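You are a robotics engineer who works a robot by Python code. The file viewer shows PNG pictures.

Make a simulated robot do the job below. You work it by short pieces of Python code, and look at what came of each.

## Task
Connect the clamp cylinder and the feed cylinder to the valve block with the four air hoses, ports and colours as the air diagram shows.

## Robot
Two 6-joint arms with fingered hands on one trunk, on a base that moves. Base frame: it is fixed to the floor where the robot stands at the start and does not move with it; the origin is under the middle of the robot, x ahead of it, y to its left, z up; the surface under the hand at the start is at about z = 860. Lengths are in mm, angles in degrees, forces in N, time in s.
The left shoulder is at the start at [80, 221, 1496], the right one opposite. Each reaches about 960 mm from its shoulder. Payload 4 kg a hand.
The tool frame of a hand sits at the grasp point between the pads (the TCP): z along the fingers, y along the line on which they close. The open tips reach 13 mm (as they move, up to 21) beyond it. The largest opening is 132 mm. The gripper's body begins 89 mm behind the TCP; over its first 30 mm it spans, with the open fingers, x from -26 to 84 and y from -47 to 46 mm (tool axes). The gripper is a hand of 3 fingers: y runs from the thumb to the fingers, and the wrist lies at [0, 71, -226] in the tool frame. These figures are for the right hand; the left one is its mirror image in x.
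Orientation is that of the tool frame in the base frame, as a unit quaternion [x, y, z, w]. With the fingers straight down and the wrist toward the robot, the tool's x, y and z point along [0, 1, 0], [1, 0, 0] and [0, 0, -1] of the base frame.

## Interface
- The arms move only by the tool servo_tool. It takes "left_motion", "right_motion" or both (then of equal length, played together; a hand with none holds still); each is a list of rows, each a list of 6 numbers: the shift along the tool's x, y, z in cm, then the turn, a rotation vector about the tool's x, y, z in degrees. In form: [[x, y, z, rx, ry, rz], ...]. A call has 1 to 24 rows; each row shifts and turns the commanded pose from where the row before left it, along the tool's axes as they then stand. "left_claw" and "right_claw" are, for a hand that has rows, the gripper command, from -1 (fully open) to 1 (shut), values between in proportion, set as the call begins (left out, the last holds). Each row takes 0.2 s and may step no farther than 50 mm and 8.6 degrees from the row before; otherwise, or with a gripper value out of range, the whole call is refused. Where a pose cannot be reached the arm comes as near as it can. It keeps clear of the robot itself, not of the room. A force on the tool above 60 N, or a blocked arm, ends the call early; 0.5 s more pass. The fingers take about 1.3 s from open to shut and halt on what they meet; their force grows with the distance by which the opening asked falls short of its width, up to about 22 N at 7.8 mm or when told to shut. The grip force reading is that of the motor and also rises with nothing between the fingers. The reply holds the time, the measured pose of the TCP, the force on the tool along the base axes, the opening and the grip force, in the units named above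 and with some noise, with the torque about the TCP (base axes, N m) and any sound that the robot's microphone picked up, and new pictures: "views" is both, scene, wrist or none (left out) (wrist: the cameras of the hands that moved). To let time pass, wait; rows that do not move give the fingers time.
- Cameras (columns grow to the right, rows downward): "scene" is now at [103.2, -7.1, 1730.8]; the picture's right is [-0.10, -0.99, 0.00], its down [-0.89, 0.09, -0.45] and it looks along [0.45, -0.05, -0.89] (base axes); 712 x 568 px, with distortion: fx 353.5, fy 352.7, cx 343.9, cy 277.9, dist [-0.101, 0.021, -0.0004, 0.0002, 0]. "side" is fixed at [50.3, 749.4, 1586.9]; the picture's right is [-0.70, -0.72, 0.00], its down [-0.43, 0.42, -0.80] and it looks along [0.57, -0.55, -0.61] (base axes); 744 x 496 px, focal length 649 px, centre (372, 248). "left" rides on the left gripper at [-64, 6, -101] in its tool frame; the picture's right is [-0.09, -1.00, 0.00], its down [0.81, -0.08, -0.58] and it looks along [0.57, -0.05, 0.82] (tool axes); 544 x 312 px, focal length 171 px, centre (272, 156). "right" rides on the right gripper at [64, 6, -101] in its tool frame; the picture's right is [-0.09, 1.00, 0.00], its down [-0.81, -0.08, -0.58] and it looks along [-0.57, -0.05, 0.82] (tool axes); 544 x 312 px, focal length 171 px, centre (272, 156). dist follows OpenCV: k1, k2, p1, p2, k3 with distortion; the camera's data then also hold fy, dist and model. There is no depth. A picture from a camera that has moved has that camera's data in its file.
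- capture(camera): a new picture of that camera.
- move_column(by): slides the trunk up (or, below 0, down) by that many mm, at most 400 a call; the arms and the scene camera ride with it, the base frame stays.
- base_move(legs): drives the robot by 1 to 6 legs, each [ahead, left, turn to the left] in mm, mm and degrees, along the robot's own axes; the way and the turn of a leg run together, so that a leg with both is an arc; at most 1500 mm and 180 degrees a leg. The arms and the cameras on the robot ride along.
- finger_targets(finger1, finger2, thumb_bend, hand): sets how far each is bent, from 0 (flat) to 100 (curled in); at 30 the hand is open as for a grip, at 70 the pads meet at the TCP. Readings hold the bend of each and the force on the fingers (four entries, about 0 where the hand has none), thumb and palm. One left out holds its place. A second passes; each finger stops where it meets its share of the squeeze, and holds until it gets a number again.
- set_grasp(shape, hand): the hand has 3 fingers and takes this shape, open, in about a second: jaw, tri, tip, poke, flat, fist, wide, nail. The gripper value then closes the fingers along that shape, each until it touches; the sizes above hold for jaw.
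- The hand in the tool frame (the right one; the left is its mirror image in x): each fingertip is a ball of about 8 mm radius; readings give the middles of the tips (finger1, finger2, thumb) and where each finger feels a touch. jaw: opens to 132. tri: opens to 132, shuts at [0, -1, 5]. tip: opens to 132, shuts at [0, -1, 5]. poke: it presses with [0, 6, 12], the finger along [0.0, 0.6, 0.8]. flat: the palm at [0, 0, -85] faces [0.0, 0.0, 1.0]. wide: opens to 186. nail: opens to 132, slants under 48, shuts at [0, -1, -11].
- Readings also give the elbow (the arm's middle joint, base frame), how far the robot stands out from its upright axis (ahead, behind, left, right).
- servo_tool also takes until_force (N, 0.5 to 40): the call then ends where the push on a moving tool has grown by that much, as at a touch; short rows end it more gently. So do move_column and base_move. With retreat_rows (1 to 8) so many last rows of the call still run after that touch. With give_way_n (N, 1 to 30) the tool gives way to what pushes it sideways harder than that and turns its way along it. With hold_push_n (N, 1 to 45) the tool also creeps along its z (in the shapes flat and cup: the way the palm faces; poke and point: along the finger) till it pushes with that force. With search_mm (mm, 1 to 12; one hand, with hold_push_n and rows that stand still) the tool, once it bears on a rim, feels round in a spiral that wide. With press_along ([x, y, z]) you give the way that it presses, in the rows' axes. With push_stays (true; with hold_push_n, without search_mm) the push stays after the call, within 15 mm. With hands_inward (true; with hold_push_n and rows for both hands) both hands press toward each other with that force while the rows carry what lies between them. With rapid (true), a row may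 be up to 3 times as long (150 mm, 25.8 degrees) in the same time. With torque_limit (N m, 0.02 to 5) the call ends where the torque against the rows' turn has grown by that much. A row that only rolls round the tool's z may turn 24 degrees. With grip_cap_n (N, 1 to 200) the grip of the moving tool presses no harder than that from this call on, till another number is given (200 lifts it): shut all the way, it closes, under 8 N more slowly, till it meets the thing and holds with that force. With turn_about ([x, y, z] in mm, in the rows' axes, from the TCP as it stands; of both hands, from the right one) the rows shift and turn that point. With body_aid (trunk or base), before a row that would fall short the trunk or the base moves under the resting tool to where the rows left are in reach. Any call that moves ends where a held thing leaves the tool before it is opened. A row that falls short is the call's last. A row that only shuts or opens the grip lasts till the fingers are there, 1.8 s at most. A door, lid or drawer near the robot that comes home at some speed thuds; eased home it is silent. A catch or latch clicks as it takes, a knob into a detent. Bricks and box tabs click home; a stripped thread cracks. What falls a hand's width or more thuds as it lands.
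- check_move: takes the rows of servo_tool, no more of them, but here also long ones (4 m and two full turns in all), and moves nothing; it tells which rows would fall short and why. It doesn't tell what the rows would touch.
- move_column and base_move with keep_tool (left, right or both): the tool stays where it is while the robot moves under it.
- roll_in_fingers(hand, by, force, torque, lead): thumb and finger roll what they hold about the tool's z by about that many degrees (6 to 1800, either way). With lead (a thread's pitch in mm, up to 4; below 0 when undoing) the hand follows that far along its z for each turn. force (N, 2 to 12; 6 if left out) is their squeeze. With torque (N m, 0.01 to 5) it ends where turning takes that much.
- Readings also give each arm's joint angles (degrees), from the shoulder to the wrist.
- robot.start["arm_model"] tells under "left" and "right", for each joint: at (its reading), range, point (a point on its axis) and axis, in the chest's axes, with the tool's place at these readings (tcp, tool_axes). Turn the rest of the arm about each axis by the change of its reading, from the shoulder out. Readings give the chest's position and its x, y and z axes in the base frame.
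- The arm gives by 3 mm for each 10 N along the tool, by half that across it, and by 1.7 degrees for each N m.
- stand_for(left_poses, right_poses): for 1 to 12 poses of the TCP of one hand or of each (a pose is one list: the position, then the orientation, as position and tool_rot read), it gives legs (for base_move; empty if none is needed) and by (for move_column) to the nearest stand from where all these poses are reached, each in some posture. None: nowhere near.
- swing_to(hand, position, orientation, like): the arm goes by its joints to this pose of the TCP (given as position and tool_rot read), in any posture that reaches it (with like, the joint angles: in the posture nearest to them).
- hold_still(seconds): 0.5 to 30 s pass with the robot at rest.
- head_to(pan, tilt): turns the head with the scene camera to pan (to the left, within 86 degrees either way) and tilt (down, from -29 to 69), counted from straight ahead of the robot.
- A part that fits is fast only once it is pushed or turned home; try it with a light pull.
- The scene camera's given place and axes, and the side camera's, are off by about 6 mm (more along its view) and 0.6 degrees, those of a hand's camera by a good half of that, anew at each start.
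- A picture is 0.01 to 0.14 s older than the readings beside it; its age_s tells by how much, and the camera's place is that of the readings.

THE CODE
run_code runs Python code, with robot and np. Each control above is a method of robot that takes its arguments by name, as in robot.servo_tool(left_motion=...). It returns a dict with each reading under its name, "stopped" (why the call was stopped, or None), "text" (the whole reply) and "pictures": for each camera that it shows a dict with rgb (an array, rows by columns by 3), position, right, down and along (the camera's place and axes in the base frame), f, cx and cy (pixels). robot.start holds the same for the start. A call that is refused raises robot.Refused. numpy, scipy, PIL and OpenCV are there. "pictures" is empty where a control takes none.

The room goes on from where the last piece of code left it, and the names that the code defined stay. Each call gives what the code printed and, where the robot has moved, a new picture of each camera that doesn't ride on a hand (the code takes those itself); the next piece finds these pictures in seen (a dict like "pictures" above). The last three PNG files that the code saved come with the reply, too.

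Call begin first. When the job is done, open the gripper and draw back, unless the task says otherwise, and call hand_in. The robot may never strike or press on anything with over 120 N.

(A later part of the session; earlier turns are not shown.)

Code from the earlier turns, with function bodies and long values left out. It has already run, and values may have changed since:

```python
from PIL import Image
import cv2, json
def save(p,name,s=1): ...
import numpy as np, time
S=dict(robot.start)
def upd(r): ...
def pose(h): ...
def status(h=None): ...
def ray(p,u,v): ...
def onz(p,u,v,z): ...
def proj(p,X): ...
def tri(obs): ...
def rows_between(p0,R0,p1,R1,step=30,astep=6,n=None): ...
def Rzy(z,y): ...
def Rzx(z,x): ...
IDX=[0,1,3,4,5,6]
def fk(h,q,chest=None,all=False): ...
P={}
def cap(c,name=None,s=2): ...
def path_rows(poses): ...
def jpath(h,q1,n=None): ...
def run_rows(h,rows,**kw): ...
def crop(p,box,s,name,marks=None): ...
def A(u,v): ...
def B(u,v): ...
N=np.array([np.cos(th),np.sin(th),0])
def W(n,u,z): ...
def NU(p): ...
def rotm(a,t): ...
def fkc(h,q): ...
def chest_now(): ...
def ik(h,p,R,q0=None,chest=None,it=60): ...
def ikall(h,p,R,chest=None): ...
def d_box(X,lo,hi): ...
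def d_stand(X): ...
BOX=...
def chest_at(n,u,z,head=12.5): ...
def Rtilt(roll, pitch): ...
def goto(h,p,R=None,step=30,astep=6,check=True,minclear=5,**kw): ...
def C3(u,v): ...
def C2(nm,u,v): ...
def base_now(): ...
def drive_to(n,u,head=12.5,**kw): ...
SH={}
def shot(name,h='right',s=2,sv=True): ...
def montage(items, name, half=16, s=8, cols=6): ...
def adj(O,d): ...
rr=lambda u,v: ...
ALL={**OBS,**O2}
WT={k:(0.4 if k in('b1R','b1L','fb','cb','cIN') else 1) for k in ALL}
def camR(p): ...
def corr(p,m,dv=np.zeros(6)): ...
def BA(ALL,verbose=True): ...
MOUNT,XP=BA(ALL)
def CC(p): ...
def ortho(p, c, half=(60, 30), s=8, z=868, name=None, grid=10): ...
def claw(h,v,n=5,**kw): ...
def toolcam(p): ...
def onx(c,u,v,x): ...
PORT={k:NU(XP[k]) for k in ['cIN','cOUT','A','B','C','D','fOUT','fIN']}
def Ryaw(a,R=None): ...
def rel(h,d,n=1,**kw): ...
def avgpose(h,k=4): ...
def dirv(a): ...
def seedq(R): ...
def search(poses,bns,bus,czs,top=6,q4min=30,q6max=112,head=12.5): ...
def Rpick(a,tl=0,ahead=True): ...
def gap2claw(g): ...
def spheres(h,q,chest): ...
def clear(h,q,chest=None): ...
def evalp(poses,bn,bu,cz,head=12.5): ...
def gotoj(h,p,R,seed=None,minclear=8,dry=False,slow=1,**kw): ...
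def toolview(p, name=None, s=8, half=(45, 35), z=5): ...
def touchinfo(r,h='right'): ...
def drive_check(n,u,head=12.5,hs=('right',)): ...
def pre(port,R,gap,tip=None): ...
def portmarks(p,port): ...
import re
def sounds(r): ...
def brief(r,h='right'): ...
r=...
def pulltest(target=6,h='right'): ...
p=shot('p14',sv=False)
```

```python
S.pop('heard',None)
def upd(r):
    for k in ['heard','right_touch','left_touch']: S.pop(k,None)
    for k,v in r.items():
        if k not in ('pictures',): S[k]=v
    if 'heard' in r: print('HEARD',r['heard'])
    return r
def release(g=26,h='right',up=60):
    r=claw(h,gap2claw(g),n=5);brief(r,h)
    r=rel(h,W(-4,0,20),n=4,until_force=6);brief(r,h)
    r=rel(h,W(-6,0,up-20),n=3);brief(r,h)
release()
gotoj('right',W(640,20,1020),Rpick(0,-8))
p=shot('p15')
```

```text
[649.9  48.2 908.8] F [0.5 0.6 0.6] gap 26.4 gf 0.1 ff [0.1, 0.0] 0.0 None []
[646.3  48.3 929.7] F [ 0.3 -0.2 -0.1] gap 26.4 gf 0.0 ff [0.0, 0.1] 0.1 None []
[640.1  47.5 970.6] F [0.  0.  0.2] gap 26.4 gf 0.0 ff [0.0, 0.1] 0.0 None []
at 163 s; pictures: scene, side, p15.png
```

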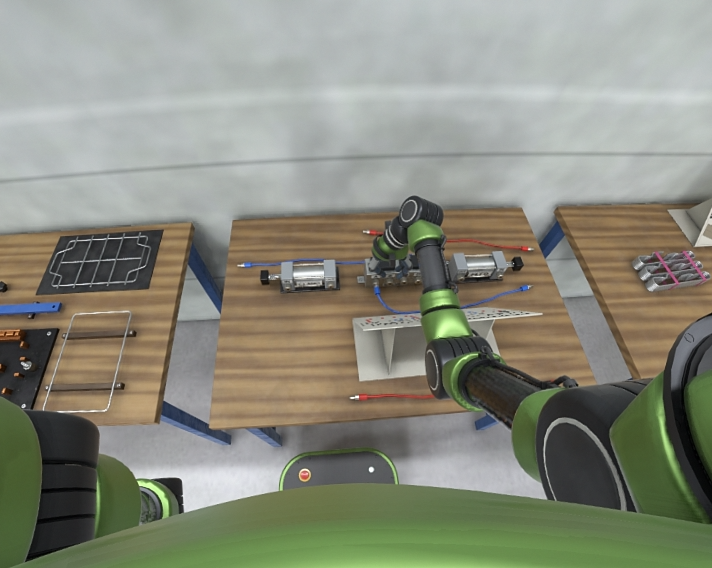

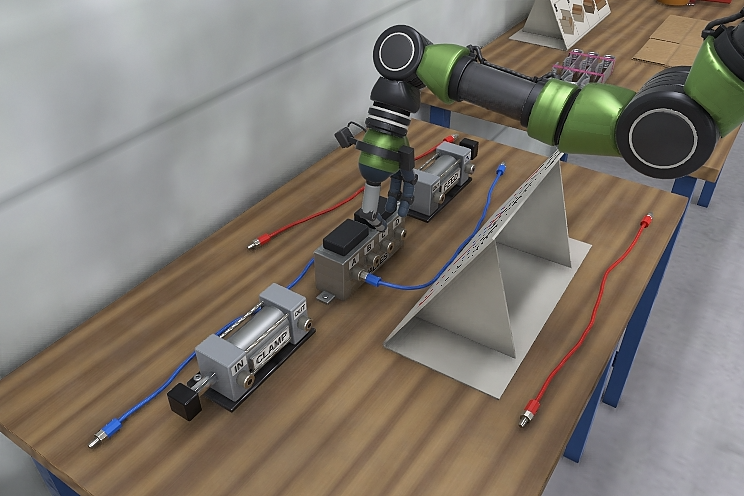

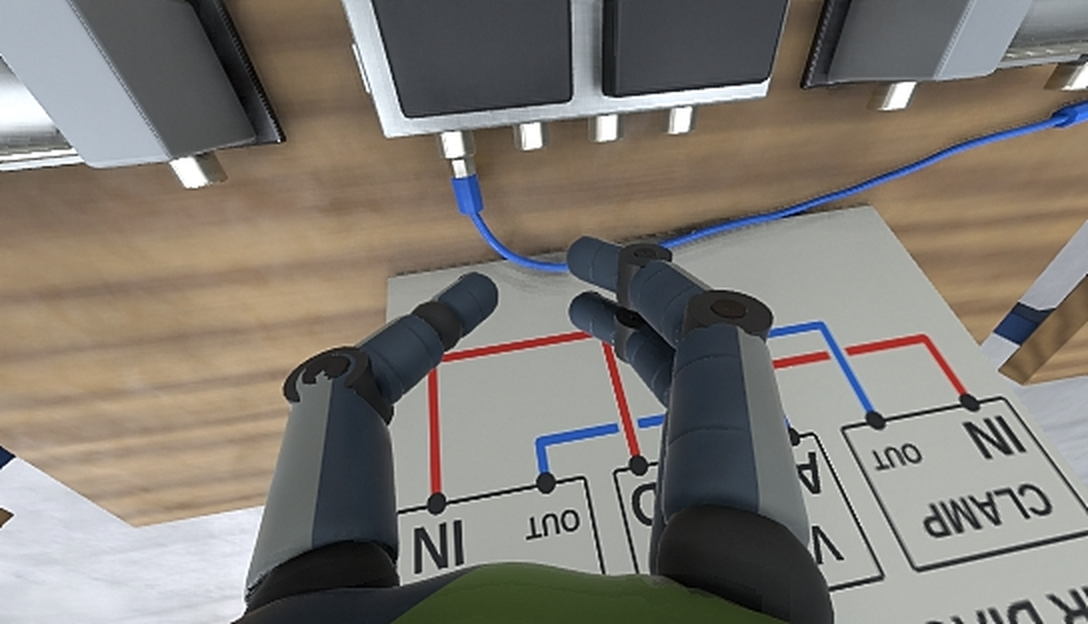

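```python
print(NU(onz(seen['scene'],527,288,867)),NU(onz(seen['side'],501,171,867)))
gotoj('right',W(640,-30,1040),Rpick(45,-12));
print(drive_check(36,-150));drive_to(36,-150)
gotoj('right',W(620,-400,960),Rpick(90,-15),dry=True)
gotoj('right',W(620,-400,960),Rpick(90,-15));status('right')
p=shot('q1');ortho(p,(660,-430),half=(90,70),s=5,z=867,name='a.png');
```

```text
[ 649.  -441.8  867. ] [ 649.8 -455.7  867. ]
q [   2.7   26.4    0.    71.3   20.9 -115.    48.8] e 14.018193045549573 (47, 'stand', 'fore') [[636.0, 19.0, 1022.0], [640.0, 7.0, 1024.0], [644.0, -3.0, 1027.0], [647.0, -12.0, 1030.0], [649.0, -19.0, 1033.0], [650.0, -25.0, 1036.0], [650.0, -30.0, 1040.0]]
Traceback (most recent call last):
  File "code46", line 3, in <module>
    gotoj('right',W(640,-30,1040),Rpick(45,-12));
    ~~~~~^^^^^^^^^^^^^^^^^^^^^^^^^^^^^^^^^^^^^^^
  File "code33", line 33, in gotoj
    raise RuntimeError('check failed')
RuntimeError: check failed
at 163 s; pictures: none, as the robot has not moved
```

```python
print(drive_check(36,-150));drive_to(36,-150)
gotoj('right',W(615,-420,945),Rpick(90,-15),dry=True)
gotoj('right',W(615,-420,945),Rpick(90,-15));status('right')
p=shot('q1');ortho(p,(660,-430),half=(90,70),s=5,z=867,name='a.png');
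```

```text
(47, 'stand', 'fore')
base [  33.9 -144.7] 12.8 None
q [   6.6   22.4    0.    61.5   -2.7 -108.9   -6.9] e 0.005947328578604712 (30, 'feed', 'finger') [[637.0, -322.0, 1022.0], [647.0, -353.0, 1007.0], [653.0, -377.0, 995.0], [653.0, -395.0, 983.0], [648.0, -407.0, 970.0], [635.0, -415.0, 957.0], [615.0, -420.0, 945.0]]
right p [ 691.9 -279.8  943.4] x [-0.22, 0.98, 0.01] y [0.94, 0.21, 0.26] z [0.25, 0.06, -0.97] F [0.2, 0.0, -0.5] gap 26.4 gf 0.1 q [6.7, 21.7, 0.0, 62.9, -2.5, -109.6, -7.1]
stopped None clock 168.7
at 169 s; pictures: scene, side, q1.png, a.png
```

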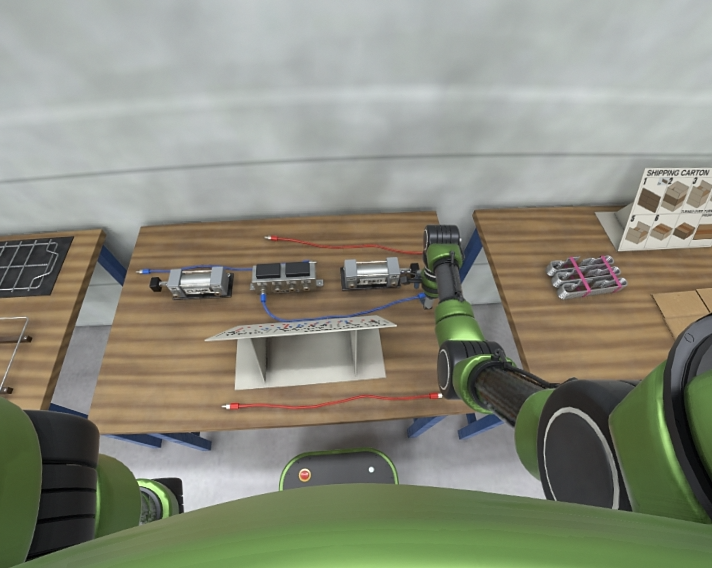

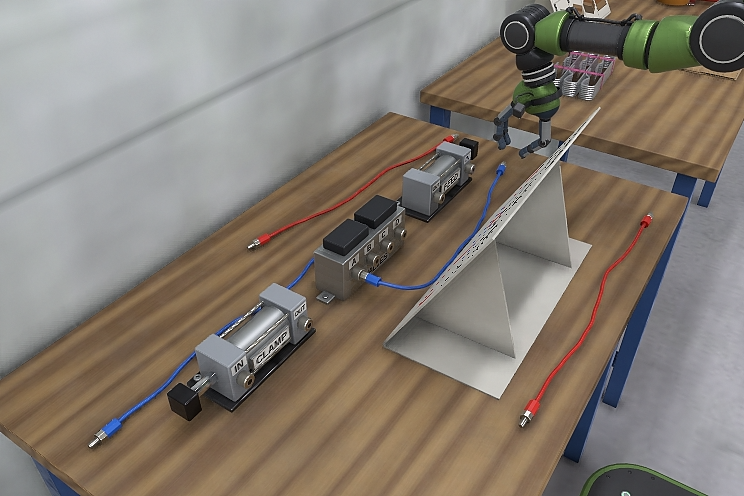

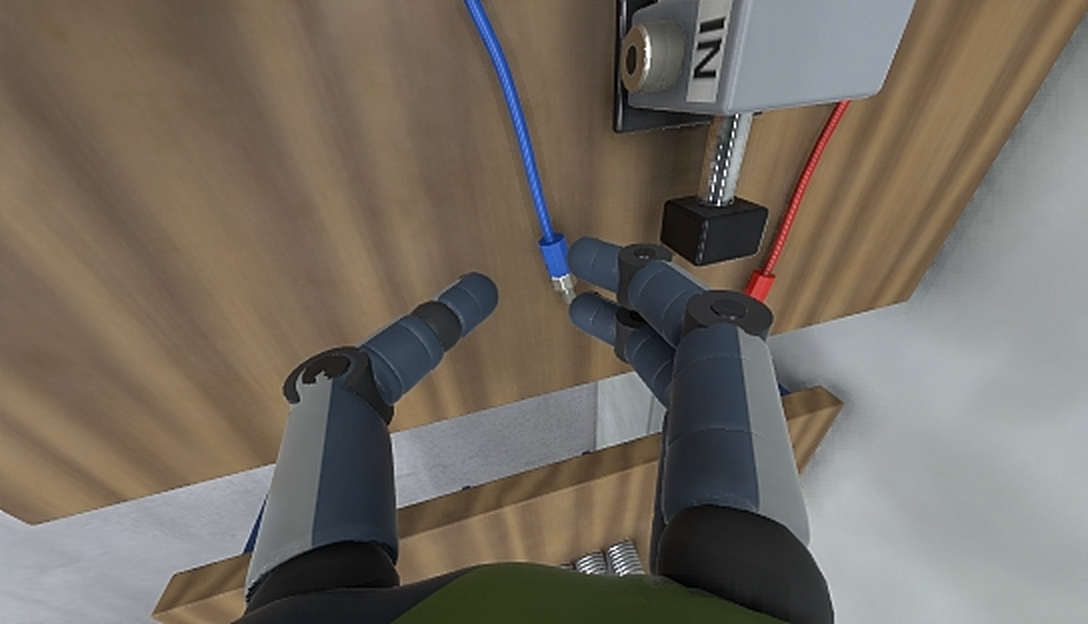

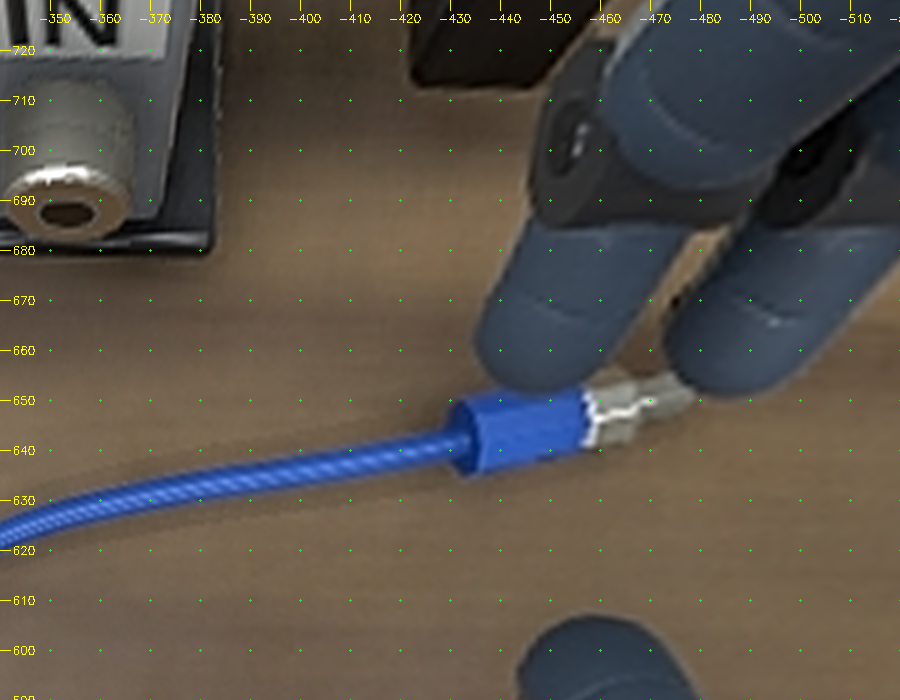

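```python
BOX['feed']=([688,-380,860],[756,-205,934]);BOX['feedrod']=([702,-445,883],[742,-380,923])
BOX['clamp']=([688,165,860],[756,335,934]);BOX['clamprod']=([702,335,883],[742,400,923])
Rg=Rpick(-78.3,0,ahead=False);c=W(644.5,-444,874);tcp=c-Rg.apply([0,26,0]);print(NU(tcp))
def colscan(poses,czs):
    c0,C=chest_now()
    for cz in czs:
        ch=(np.array([c0[0],c0[1],cz]),C);o=[]
        for p,R in poses:
            q,e=ik('right',p,R,seedq(R),ch);o.append((q[IDX].round().astype(int).tolist(),round(e),clear('right',q,ch)))
        print(cz,o)
GAP=75;colscan([(tcp,Rg),(tcp+[0,0,30],Rpick(-78.3,-5,False))],[1584,1560,1540,1520,1500]);GAP=None
```

```text
[ 619.  -449.3  874. ]
1584 [([7, 45, 10, -12, -92, -15], 33, (34, 'feedrod', 'finger')), ([8, 41, 22, -11, -96, -17], 0, (21, 'feedrod', 'finger'))]
1560 [([7, 40, 24, -12, -101, -17], 19, (27, 'feedrod', 'finger')), ([8, 35, 37, -11, -105, -19], 0, (21, 'feedrod', 'finger'))]
1540 [([7, 44, 18, -12, -100, -17], 6, (17, 'feedrod', 'finger')), ([8, 33, 45, -12, -111, -20], 0, (21, 'feedrod', 'finger'))]
1520 [([7, 42, 26, -12, -106, -18], 0, (12, 'feedrod', 'finger')), ([8, 31, 51, -12, -115, -21], 0, (21, 'feedrod', 'finger'))]
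1500 [([7, 38, 37, -13, -112, -20], 0, (12, 'feedrod', 'finger')), ([8, 30, 56, -13, -115, -22], 22, (7, 'feedrod', 'finger'))]
at 169 s; pictures: none, as the robot has not moved
```

```python
claw('right',gap2claw(75),n=4)
gotoj('right',tcp+[0,0,80],Rg);status('right')
r=upd(robot.move_column(by=-66,until_force=5));brief(r)
p=shot('q2');toolview(p,'a.png',z=NU(S['right_position'])[2]-867,half=(45,70),s=6);print(clear('right',S['right_joint angles']))
```

```text
right p [ 698.6 -305.1  953.2] x [-0.41, 0.91, -0.01] y [0.91, 0.41, 0.0] z [0.01, -0.0, -1.0] F [-0.4, -0.7, 0.3] gap 74.6 gf 0.1 q [6.9, 35.6, 0.0, 40.2, -13.1, -113.4, -19.5]
stopped None clock 171.9
[ 618.  -450.   887.4] F [0.5 0.5 0.2] gap 74.6 gf 0.1 ff [0.1, 0.1] 0.0 None []
(18, 'feedrod', 'finger')
at 177 s; pictures: scene, side, q2.png, a.png
```

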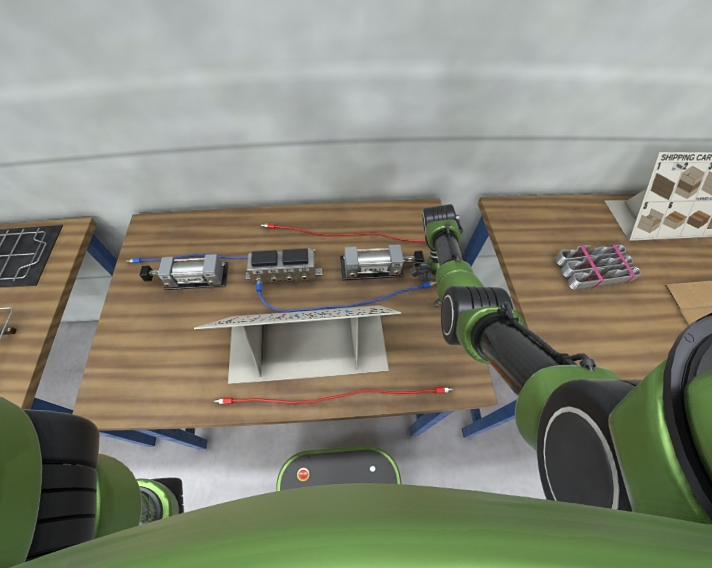

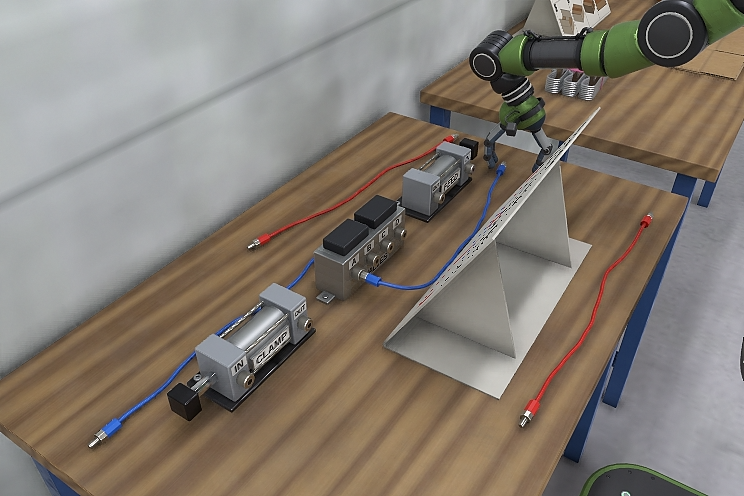

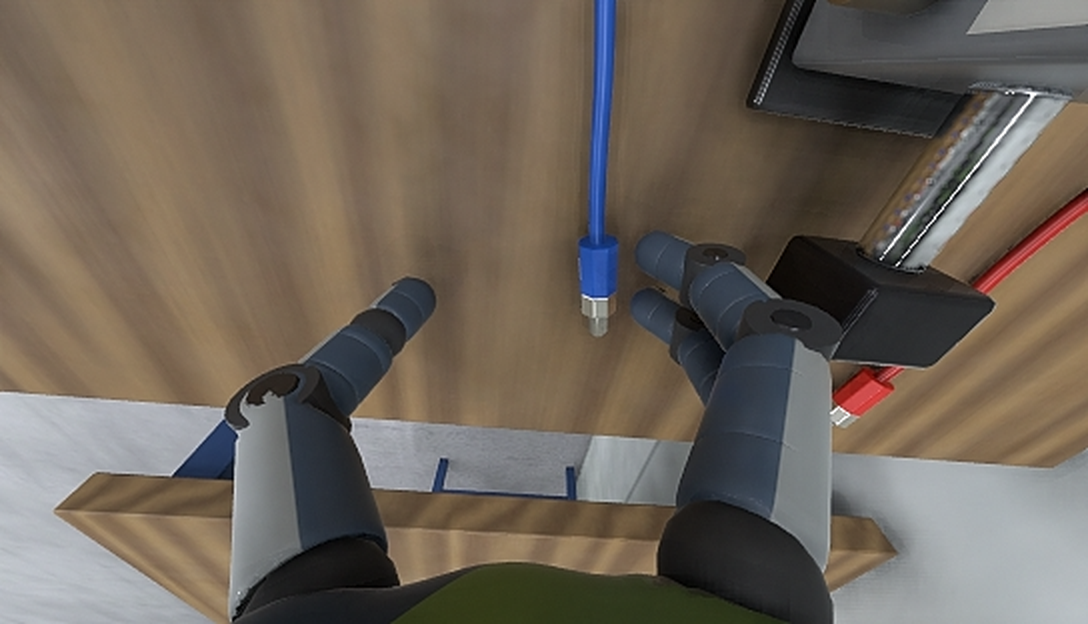

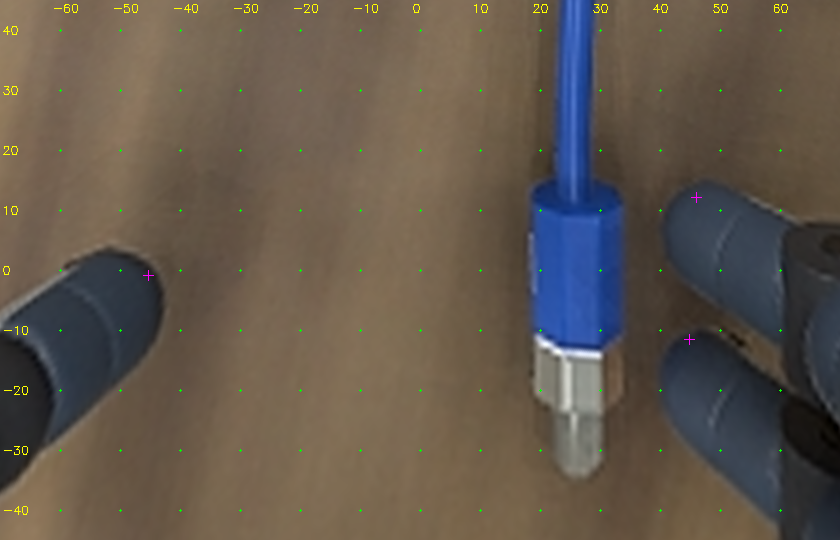

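```python
r=upd(robot.move_column(by=-8,until_force=5));
r=rel('right',[0,0,-8],n=12,until_force=2.5);brief(r)
rel('right',[0,0,0.7])
for g in [60,45,30,22]:
    r=claw('right',gap2claw(g),n=3);brief(r)
p=shot('q3',sv=False);toolview(p,'a.png',z=NU(S['right_position'])[2]-867,half=(50,40),s=7);
```

```text
[ 618.5 -449.6  874.3] F [-0.2  0.2  0.2] gap 74.5 gf 0.1 ff [0.4, 0.0] 0.0 stopped in row 12 (right hand): the force on the tool changed by as mu []
[ 618.3 -449.7  874.5] F [-0.8 -0.7 -0.1] gap 59.4 gf 0.1 ff [0.3, 0.0] 0.0 None []
[ 618.3 -449.7  874.5] F [-0.1 -0.4  0.6] gap 44.5 gf 0.0 ff [0.3, 0.0] 0.1 None []
[ 617.8 -449.5  874.1] F [-0.4  0.5  1.3] gap 29.6 gf 0.1 ff [0.0, 0.1] 1.3 None []
[ 618.  -449.6  874. ] F [-0.1  0.  -0.2] gap 20.6 gf 0.1 ff [0.1, 0.1] 0.7 stopped in row 3 (right hand): the held thing left the tool; the comma []
at 188 s; pictures: scene, side, a.png
```

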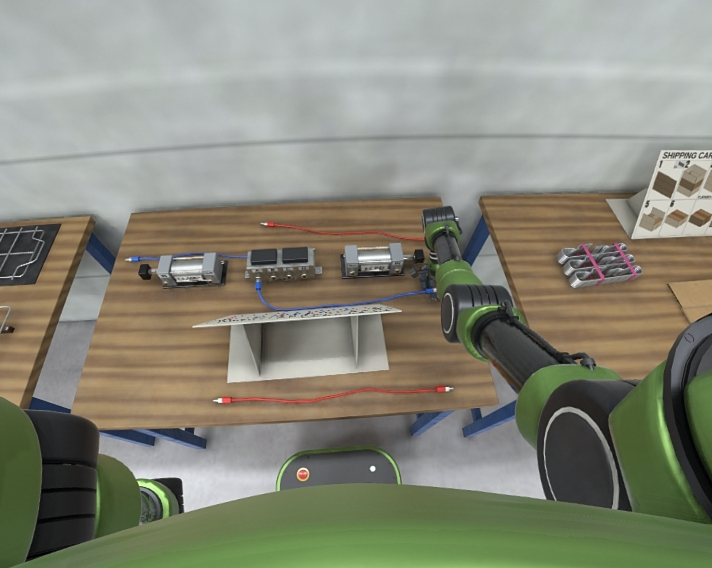

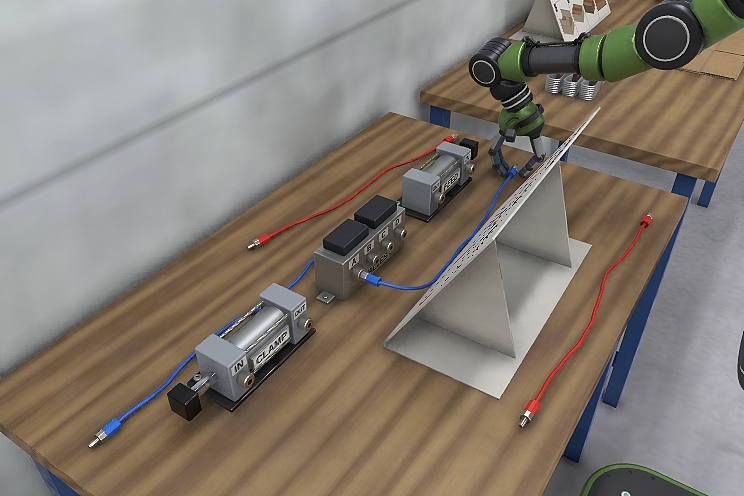

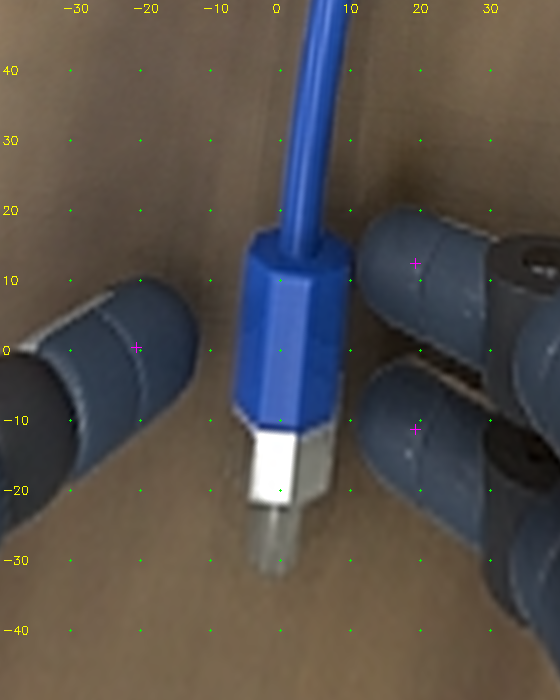

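```python
def trel(d,rv=(0,0,0),n=2,h='right',**kw):
    return upd(robot.servo_tool(**{h+'_motion':[[*(float(x)/10/n for x in d),*(float(x)/n for x in rv)]]*n},**kw))
r=trel([3,1.5,-0.3],[0,0,3.5]);brief(r)
r=claw('right',1,n=8);touchinfo(r)
p=shot('q4',sv=False);toolview(p,'a.png',z=7,half=(50,40),s=7);
```

```text
[ 618.9 -444.4  875.3] F [0.4 0.  0.3] gap 21.9 gf 0.0 ff [0.0, 0.1] 0.6 None []
[ 618.9 -444.5  874.9] F [-0.2 -0.2  0.1] M [-0.03, 0.0, -0.01] gap 12.9 gf 15.4 ff [7.3, 6.9, 0.0, 0.1, 14.2, 0.1] tips [[12.1, 12.7, 4.8], [-11.9, 11.6, 5.7], [0.2, -13.2, 2.7]] touch [[9.2, 8.3, 5.0], [-11.1, 7.4, 4.2], [0.1, -6.9, 3.6]] | None []
at 192 s; pictures: scene, side, a.png
```

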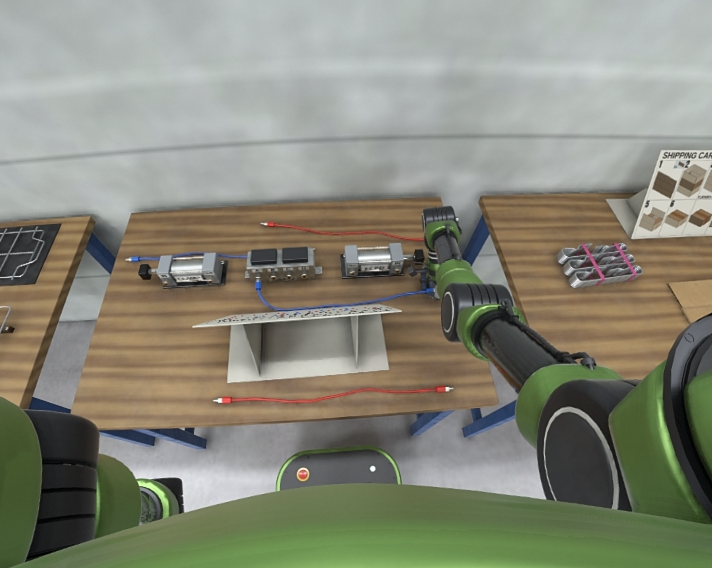

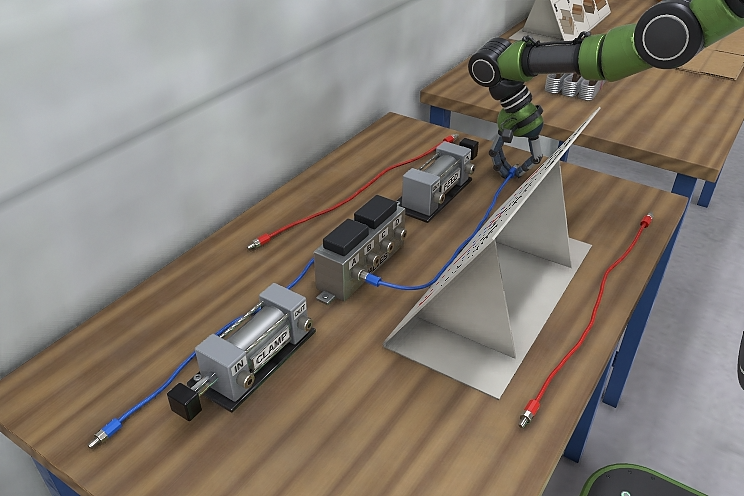

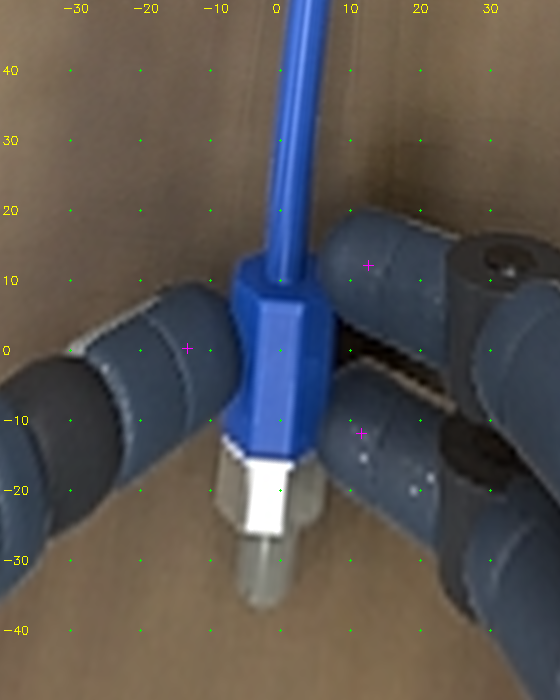

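```python
r=upd(robot.move_column(by=float(S['trunk travel left (down, up)'][1])-1));brief(r)
gotoj('right',W(632,-410,955),Rpick(-55,-8,False),slow=2);brief(S)
res=search([(W(628,-226,908),Rpick(0,-8,False)),(W(660,-226,908),Rpick(0,-8,False))],[25,36,45],[-150,-100,-50,0,50],[1584])
print(drive_check(36,-60))
p=shot('q5')
```

```text
[ 619.8 -445.5  949.6] F [ 0.2 -0.1  0.3] gap 12.6 gf 15.3 ff [7.1, 6.9] 14.2 None []
[ 630.6 -410.5  955.4] F [-0.7 -1.   0.4] gap 12.5 gf 15.3 ff [7.0, 6.3] 13.5 None []
(14, 45, -100, 1584, [(14, [-15, 27, 48, -31, -85, -70]), (44, [-14, 36, 32, -32, -78, -67])])
(13, 36, -50, 1584, [(13, [-9, 26, 48, -32, -82, -74]), (42, [-9, 36, 33, -33, -76, -71])])
(10, 36, 0, 1584, [(10, [-4, 25, 50, -32, -80, -79]), (36, [-3, 34, 36, -33, -75, -76])])
(10, 36, 50, 1584, [(10, [2, 25, 51, -33, -77, -84]), (35, [2, 34, 36, -34, -72, -81])])
(8, 45, -50, 1584, [(8, [-9, 24, 52, -32, -83, -75]), (32, [-9, 33, 38, -32, -78, -72])])
(6, 45, 0, 1584, [(6, [-4, 23, 54, -32, -81, -80]), (28, [-3, 31, 41, -33, -76, -77])])
(34, 'feed', 'finger')
at 196 s; pictures: scene, side, q5.png
```

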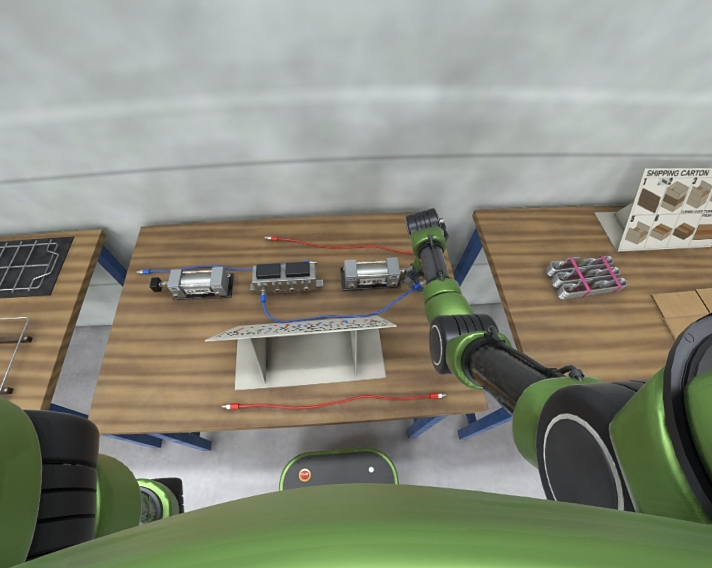

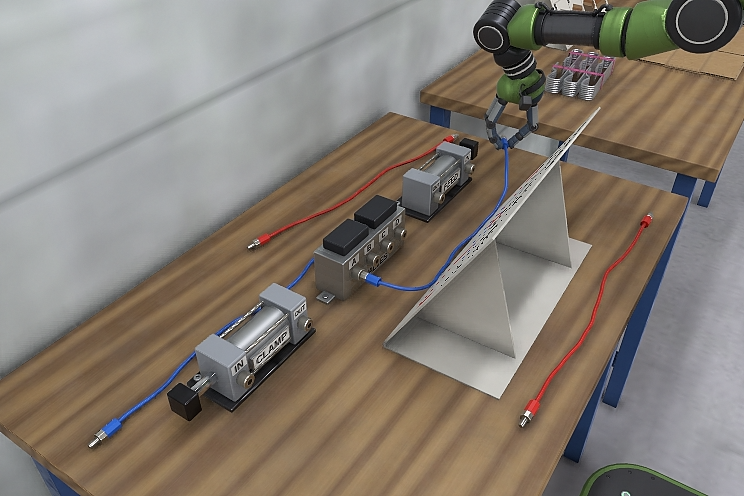

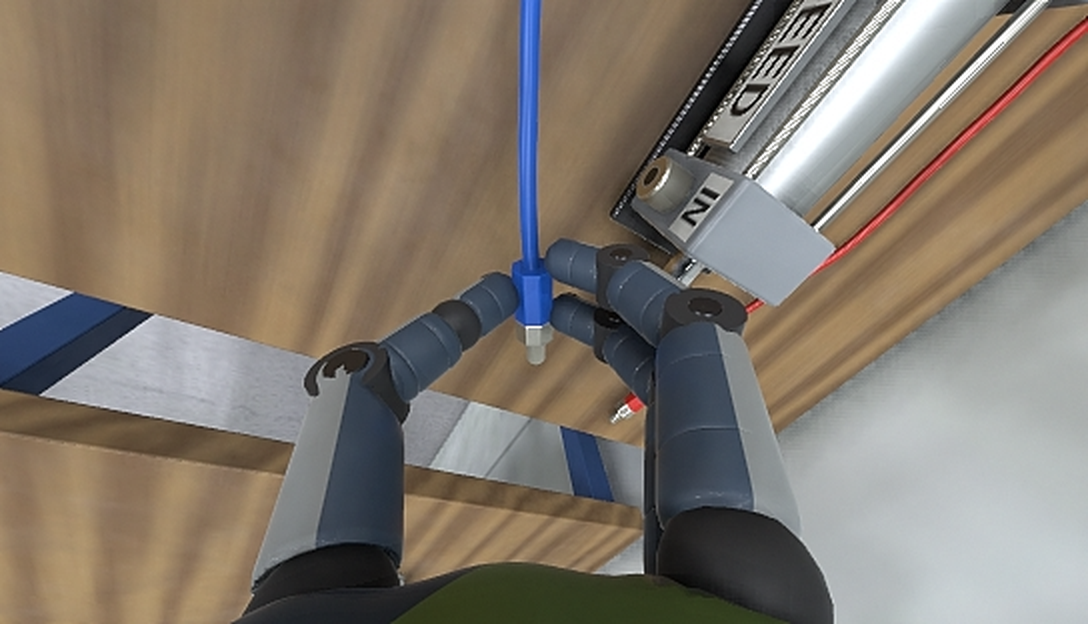

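```python
drive_to(36,-60)
gotoj('right',W(640,-270,950),Rpick(-25,-8,False),slow=2);brief(S)
gotoj('right',W(630,-226,935),Rpick(0,-8,False),slow=2);brief(S)
p=shot('q6')
Image.fromarray(np.hstack([toolview(P[k],z=7,half=(60,25),s=7) for k in ['q4','q5','q6']])).save('a.png')
```

```text
base [ 36.2 -56.2] 12.4 None
[ 639.4 -270.3  950.3] F [ 0.8 -0.4  0.7] gap 11.7 gf 15.2 ff [7.5, 6.4] 13.9 None []
[ 630.4 -224.5  933.8] F [1.  0.2 0.6] gap 12.1 gf 15.2 ff [7.6, 6.3] 14.1 None []
at 203 s; pictures: scene, side, q6.png, a.png
```

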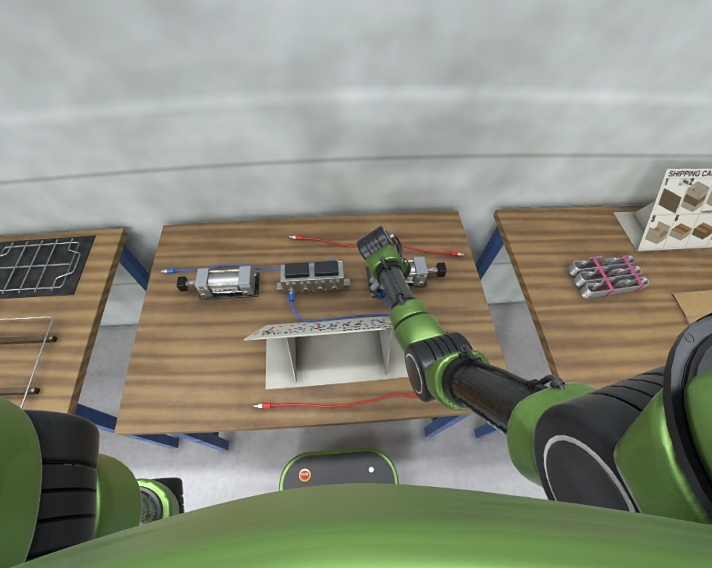

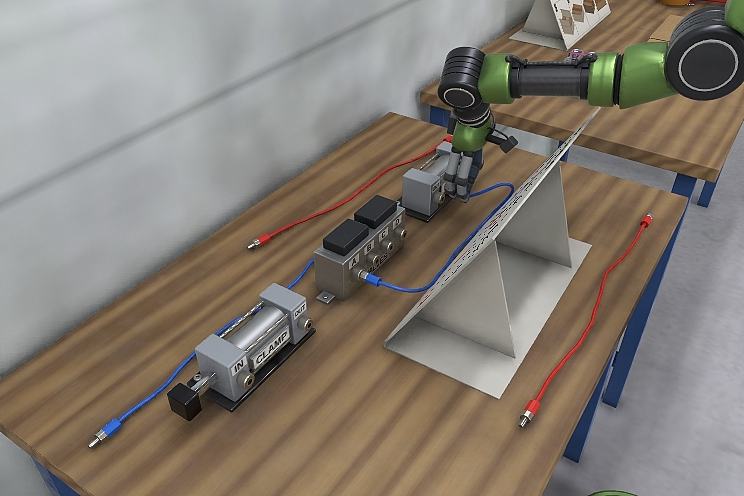

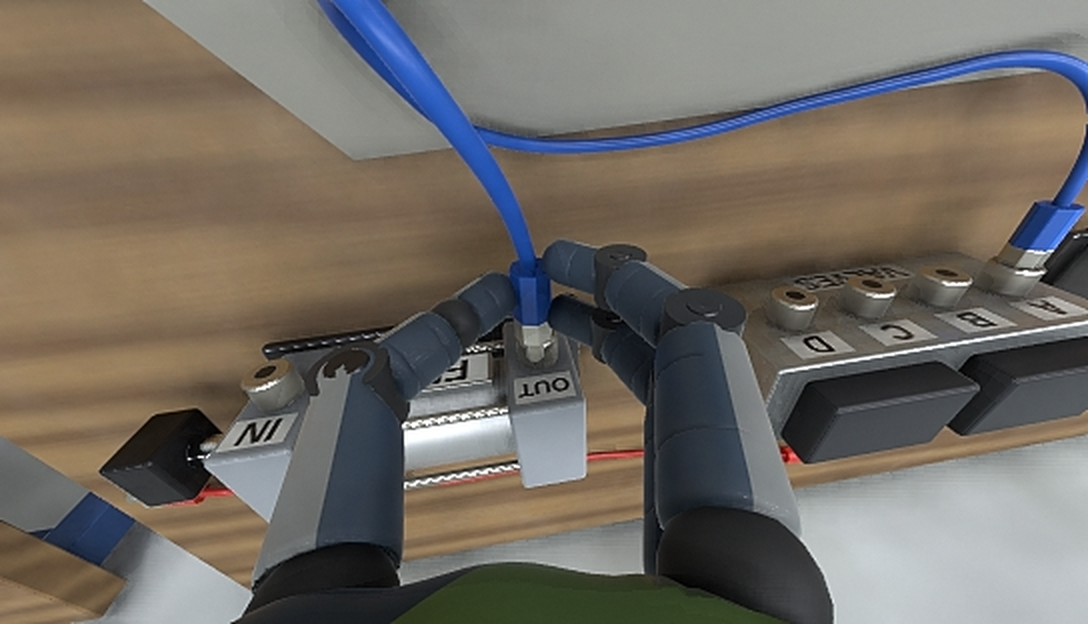

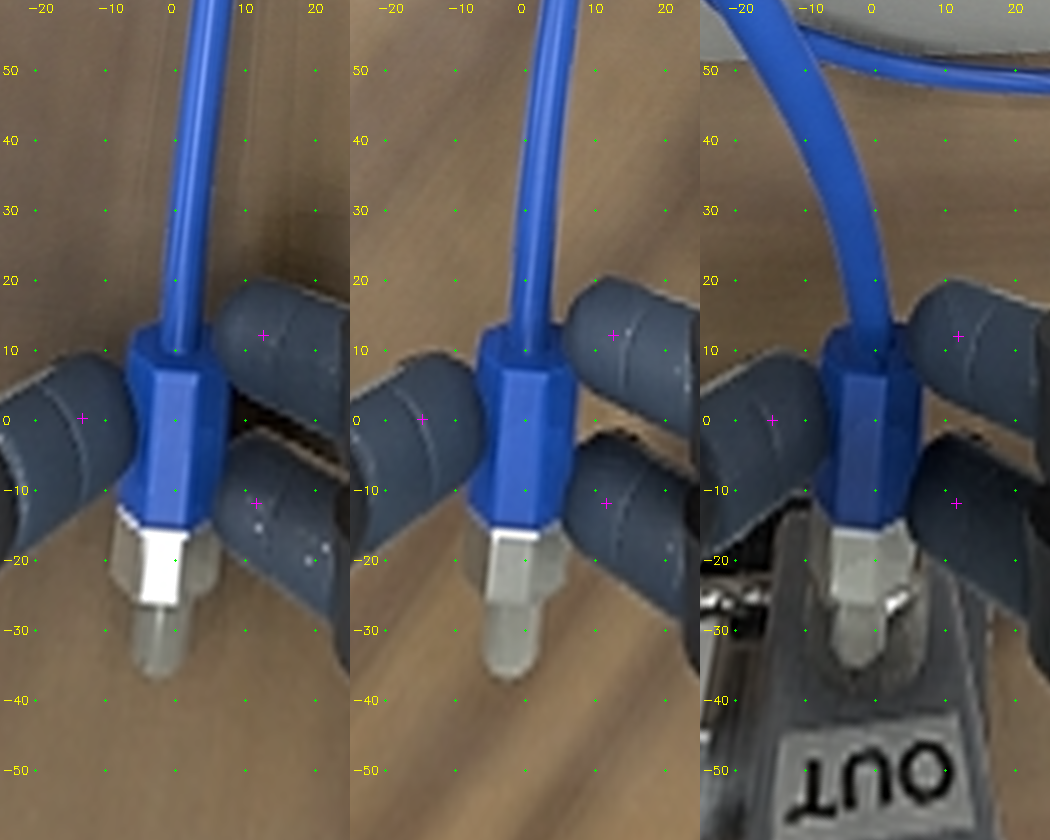

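```python
print('stand corner',NU(onz(CC(P['q6']),355/2-.5,158/2-.5,863.7)))
new={('cIN','p1'):(580,321),('cIN','p2'):(596,389),('cIN','p3'):(569,395),('cOUT','p2'):(225,366),('A','p1'):(17,277),('A','p3'):(29,359),('fIN','q1'):(631,59),('fIN','q5'):(653,177),('fIN','q6'):(266,372),('D','q6'):(794,296),('C','q6'):(872,284),('B','q6'):(948,273),('D','g1'):(501,260),('A','g1'):(708,245),('fOUT','g1'):(294,275),('fIN','g1'):(113,289),('cOUT','g1'):(938,227)}
def blob(p,u,v,r=6):
    g=p['rgb'].astype(float).mean(2);s=6
    M=np.array([[1/s,0,u-r],[0,1/s,v-r]],np.float32);t=cv2.warpAffine(g,M,(2*r*s+1,2*r*s+1),flags=cv2.INTER_CUBIC|cv2.WARP_INVERSE_MAP)
    c=r*s;win=t[c-6:c+7,c-6:c+7];lo=win.min();hi=np.percentile(t[c-24:c+25,c-30:c+31],60)
    m=(t<lo+0.5*(hi-lo)).astype(np.uint8);n,lab=cv2.connectedComponents(m);iy,ix=np.unravel_index(win.argmin(),win.shape);l=lab[c-6+iy,c-6+ix]
    ys,xs=np.nonzero(lab==l);return u-r+xs.mean()/s,v-r+ys.mean()/s
new={k:blob(P[k[1]],u/2-.5,v/2-.5,8) for k,(u,v) in new.items()}
montage([(k+' '+n,P[n],u,v) for (k,n),(u,v) in new.items()],'a.png',half=14,s=8)
```

```text
stand corner [ 587.8 -292.3  863.7]
at 203 s; pictures: a.png
```

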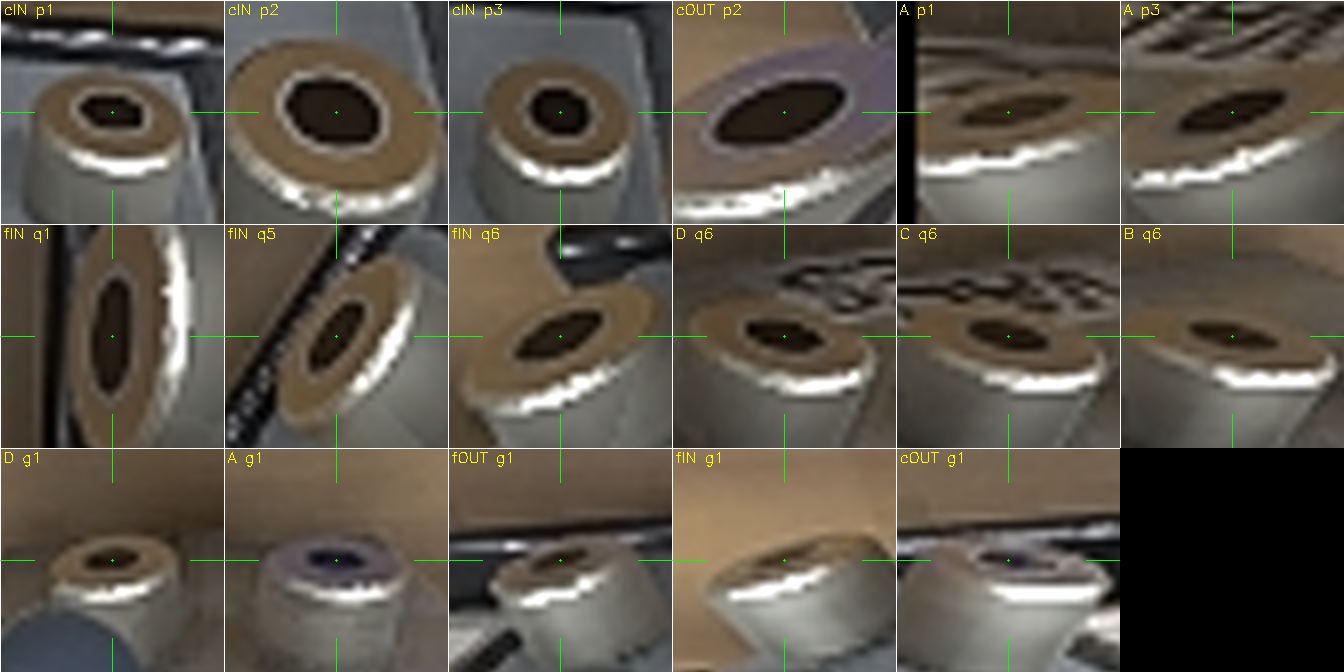

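```python
for (k,n),uv in new.items():
    if (k,n) not in [('A','p1'),('cOUT','g1'),('fIN','g1')]: ALL[k][n]=uv
WT['cIN']=1
M2,XP2=BA(ALL,verbose=False);print(M2.round(2).tolist(),MOUNT.round(2).tolist())
for k in PORT: print(k,NU(XP2[k]),PORT[k])
print([ (k,NU(XP2[k])) for k in ['fb','cb','sbR','sbL','b1L']])
```

```text
[3.61, 0.29, -5.04, 0.39, 0.27, -0.49, 0.08] [3.77, -0.33, -4.18, 0.35, 0.19, -0.37, 0.02]
cIN [672.4 315.5 903.1] [672.1 313.  903.9]
cOUT [671.5 185.4 903.4] [671.2 183.9 904.2]
A [670.8  47.1 903.2] [670.9  47.3 902.3]
B [670.8   3.3 902.9] [670.7   3.4 902.4]
C [670.8 -40.7 902.9] [670.9 -40.6 902. ]
D [670.6 -84.8 902.8] [670.9 -85.  901.3]
fOUT [ 670.  -224.3  902.2] [ 670.2 -225.9  900.2]
fIN [ 669.1 -353.6  903.4] [ 670.1 -358.6  899.7]
[('fb', array([ 683.2, -195.1,  860.1])), ('cb', array([684.9, 156.7, 859.7])), ('sbR', array([ 588.4, -292.4,  864.8])), ('sbL', array([582.1, 127.1, 864.2])), ('b1L', array([641.2, 254.6, 867.5]))]
at 203 s; pictures: none, as the robot has not moved
```

```python
MOUNT=M2;PORT={k:np.r_[NU(XP2[k])[:2],902.7] for k in PORT}
tcs=[toolcam(p) for p in SH.values()]
TC=dict(tcs[0],**{k:np.mean([t[k] for t in tcs],0) for k in ['position','right','down','along']});print(TC['position'],np.std([t['position'] for t in tcs],0))
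TIP=np.array([-35.3,-2.3,6.8]);R=Rpick(3,-8,False)
goto('right',pre('fOUT',R,9)+[0,0,10],R,step=8,minclear=3)
goto('right',pre('fOUT',R,9),R,step=8,minclear=3);brief(S)
p=shot('q7');toolview(p,'a.png',z=6.8,half=(70,30),s=8)
pp,R=pose('right');print('port in tool',R.inv().apply(W(*PORT['fOUT'])-pp))
```

```text
[  66.5   10.  -104.1] [0.8 0.9 0.8]
[ 625.4 -223.2  909.6] F [0.9 0.3 0.2] gap 12.1 gf 15.3 ff [7.6, 6.3] 14.0 None []
port in tool [-44.2  -4.    6.7]
at 205 s; pictures: scene, side, q7.png, a.png
```

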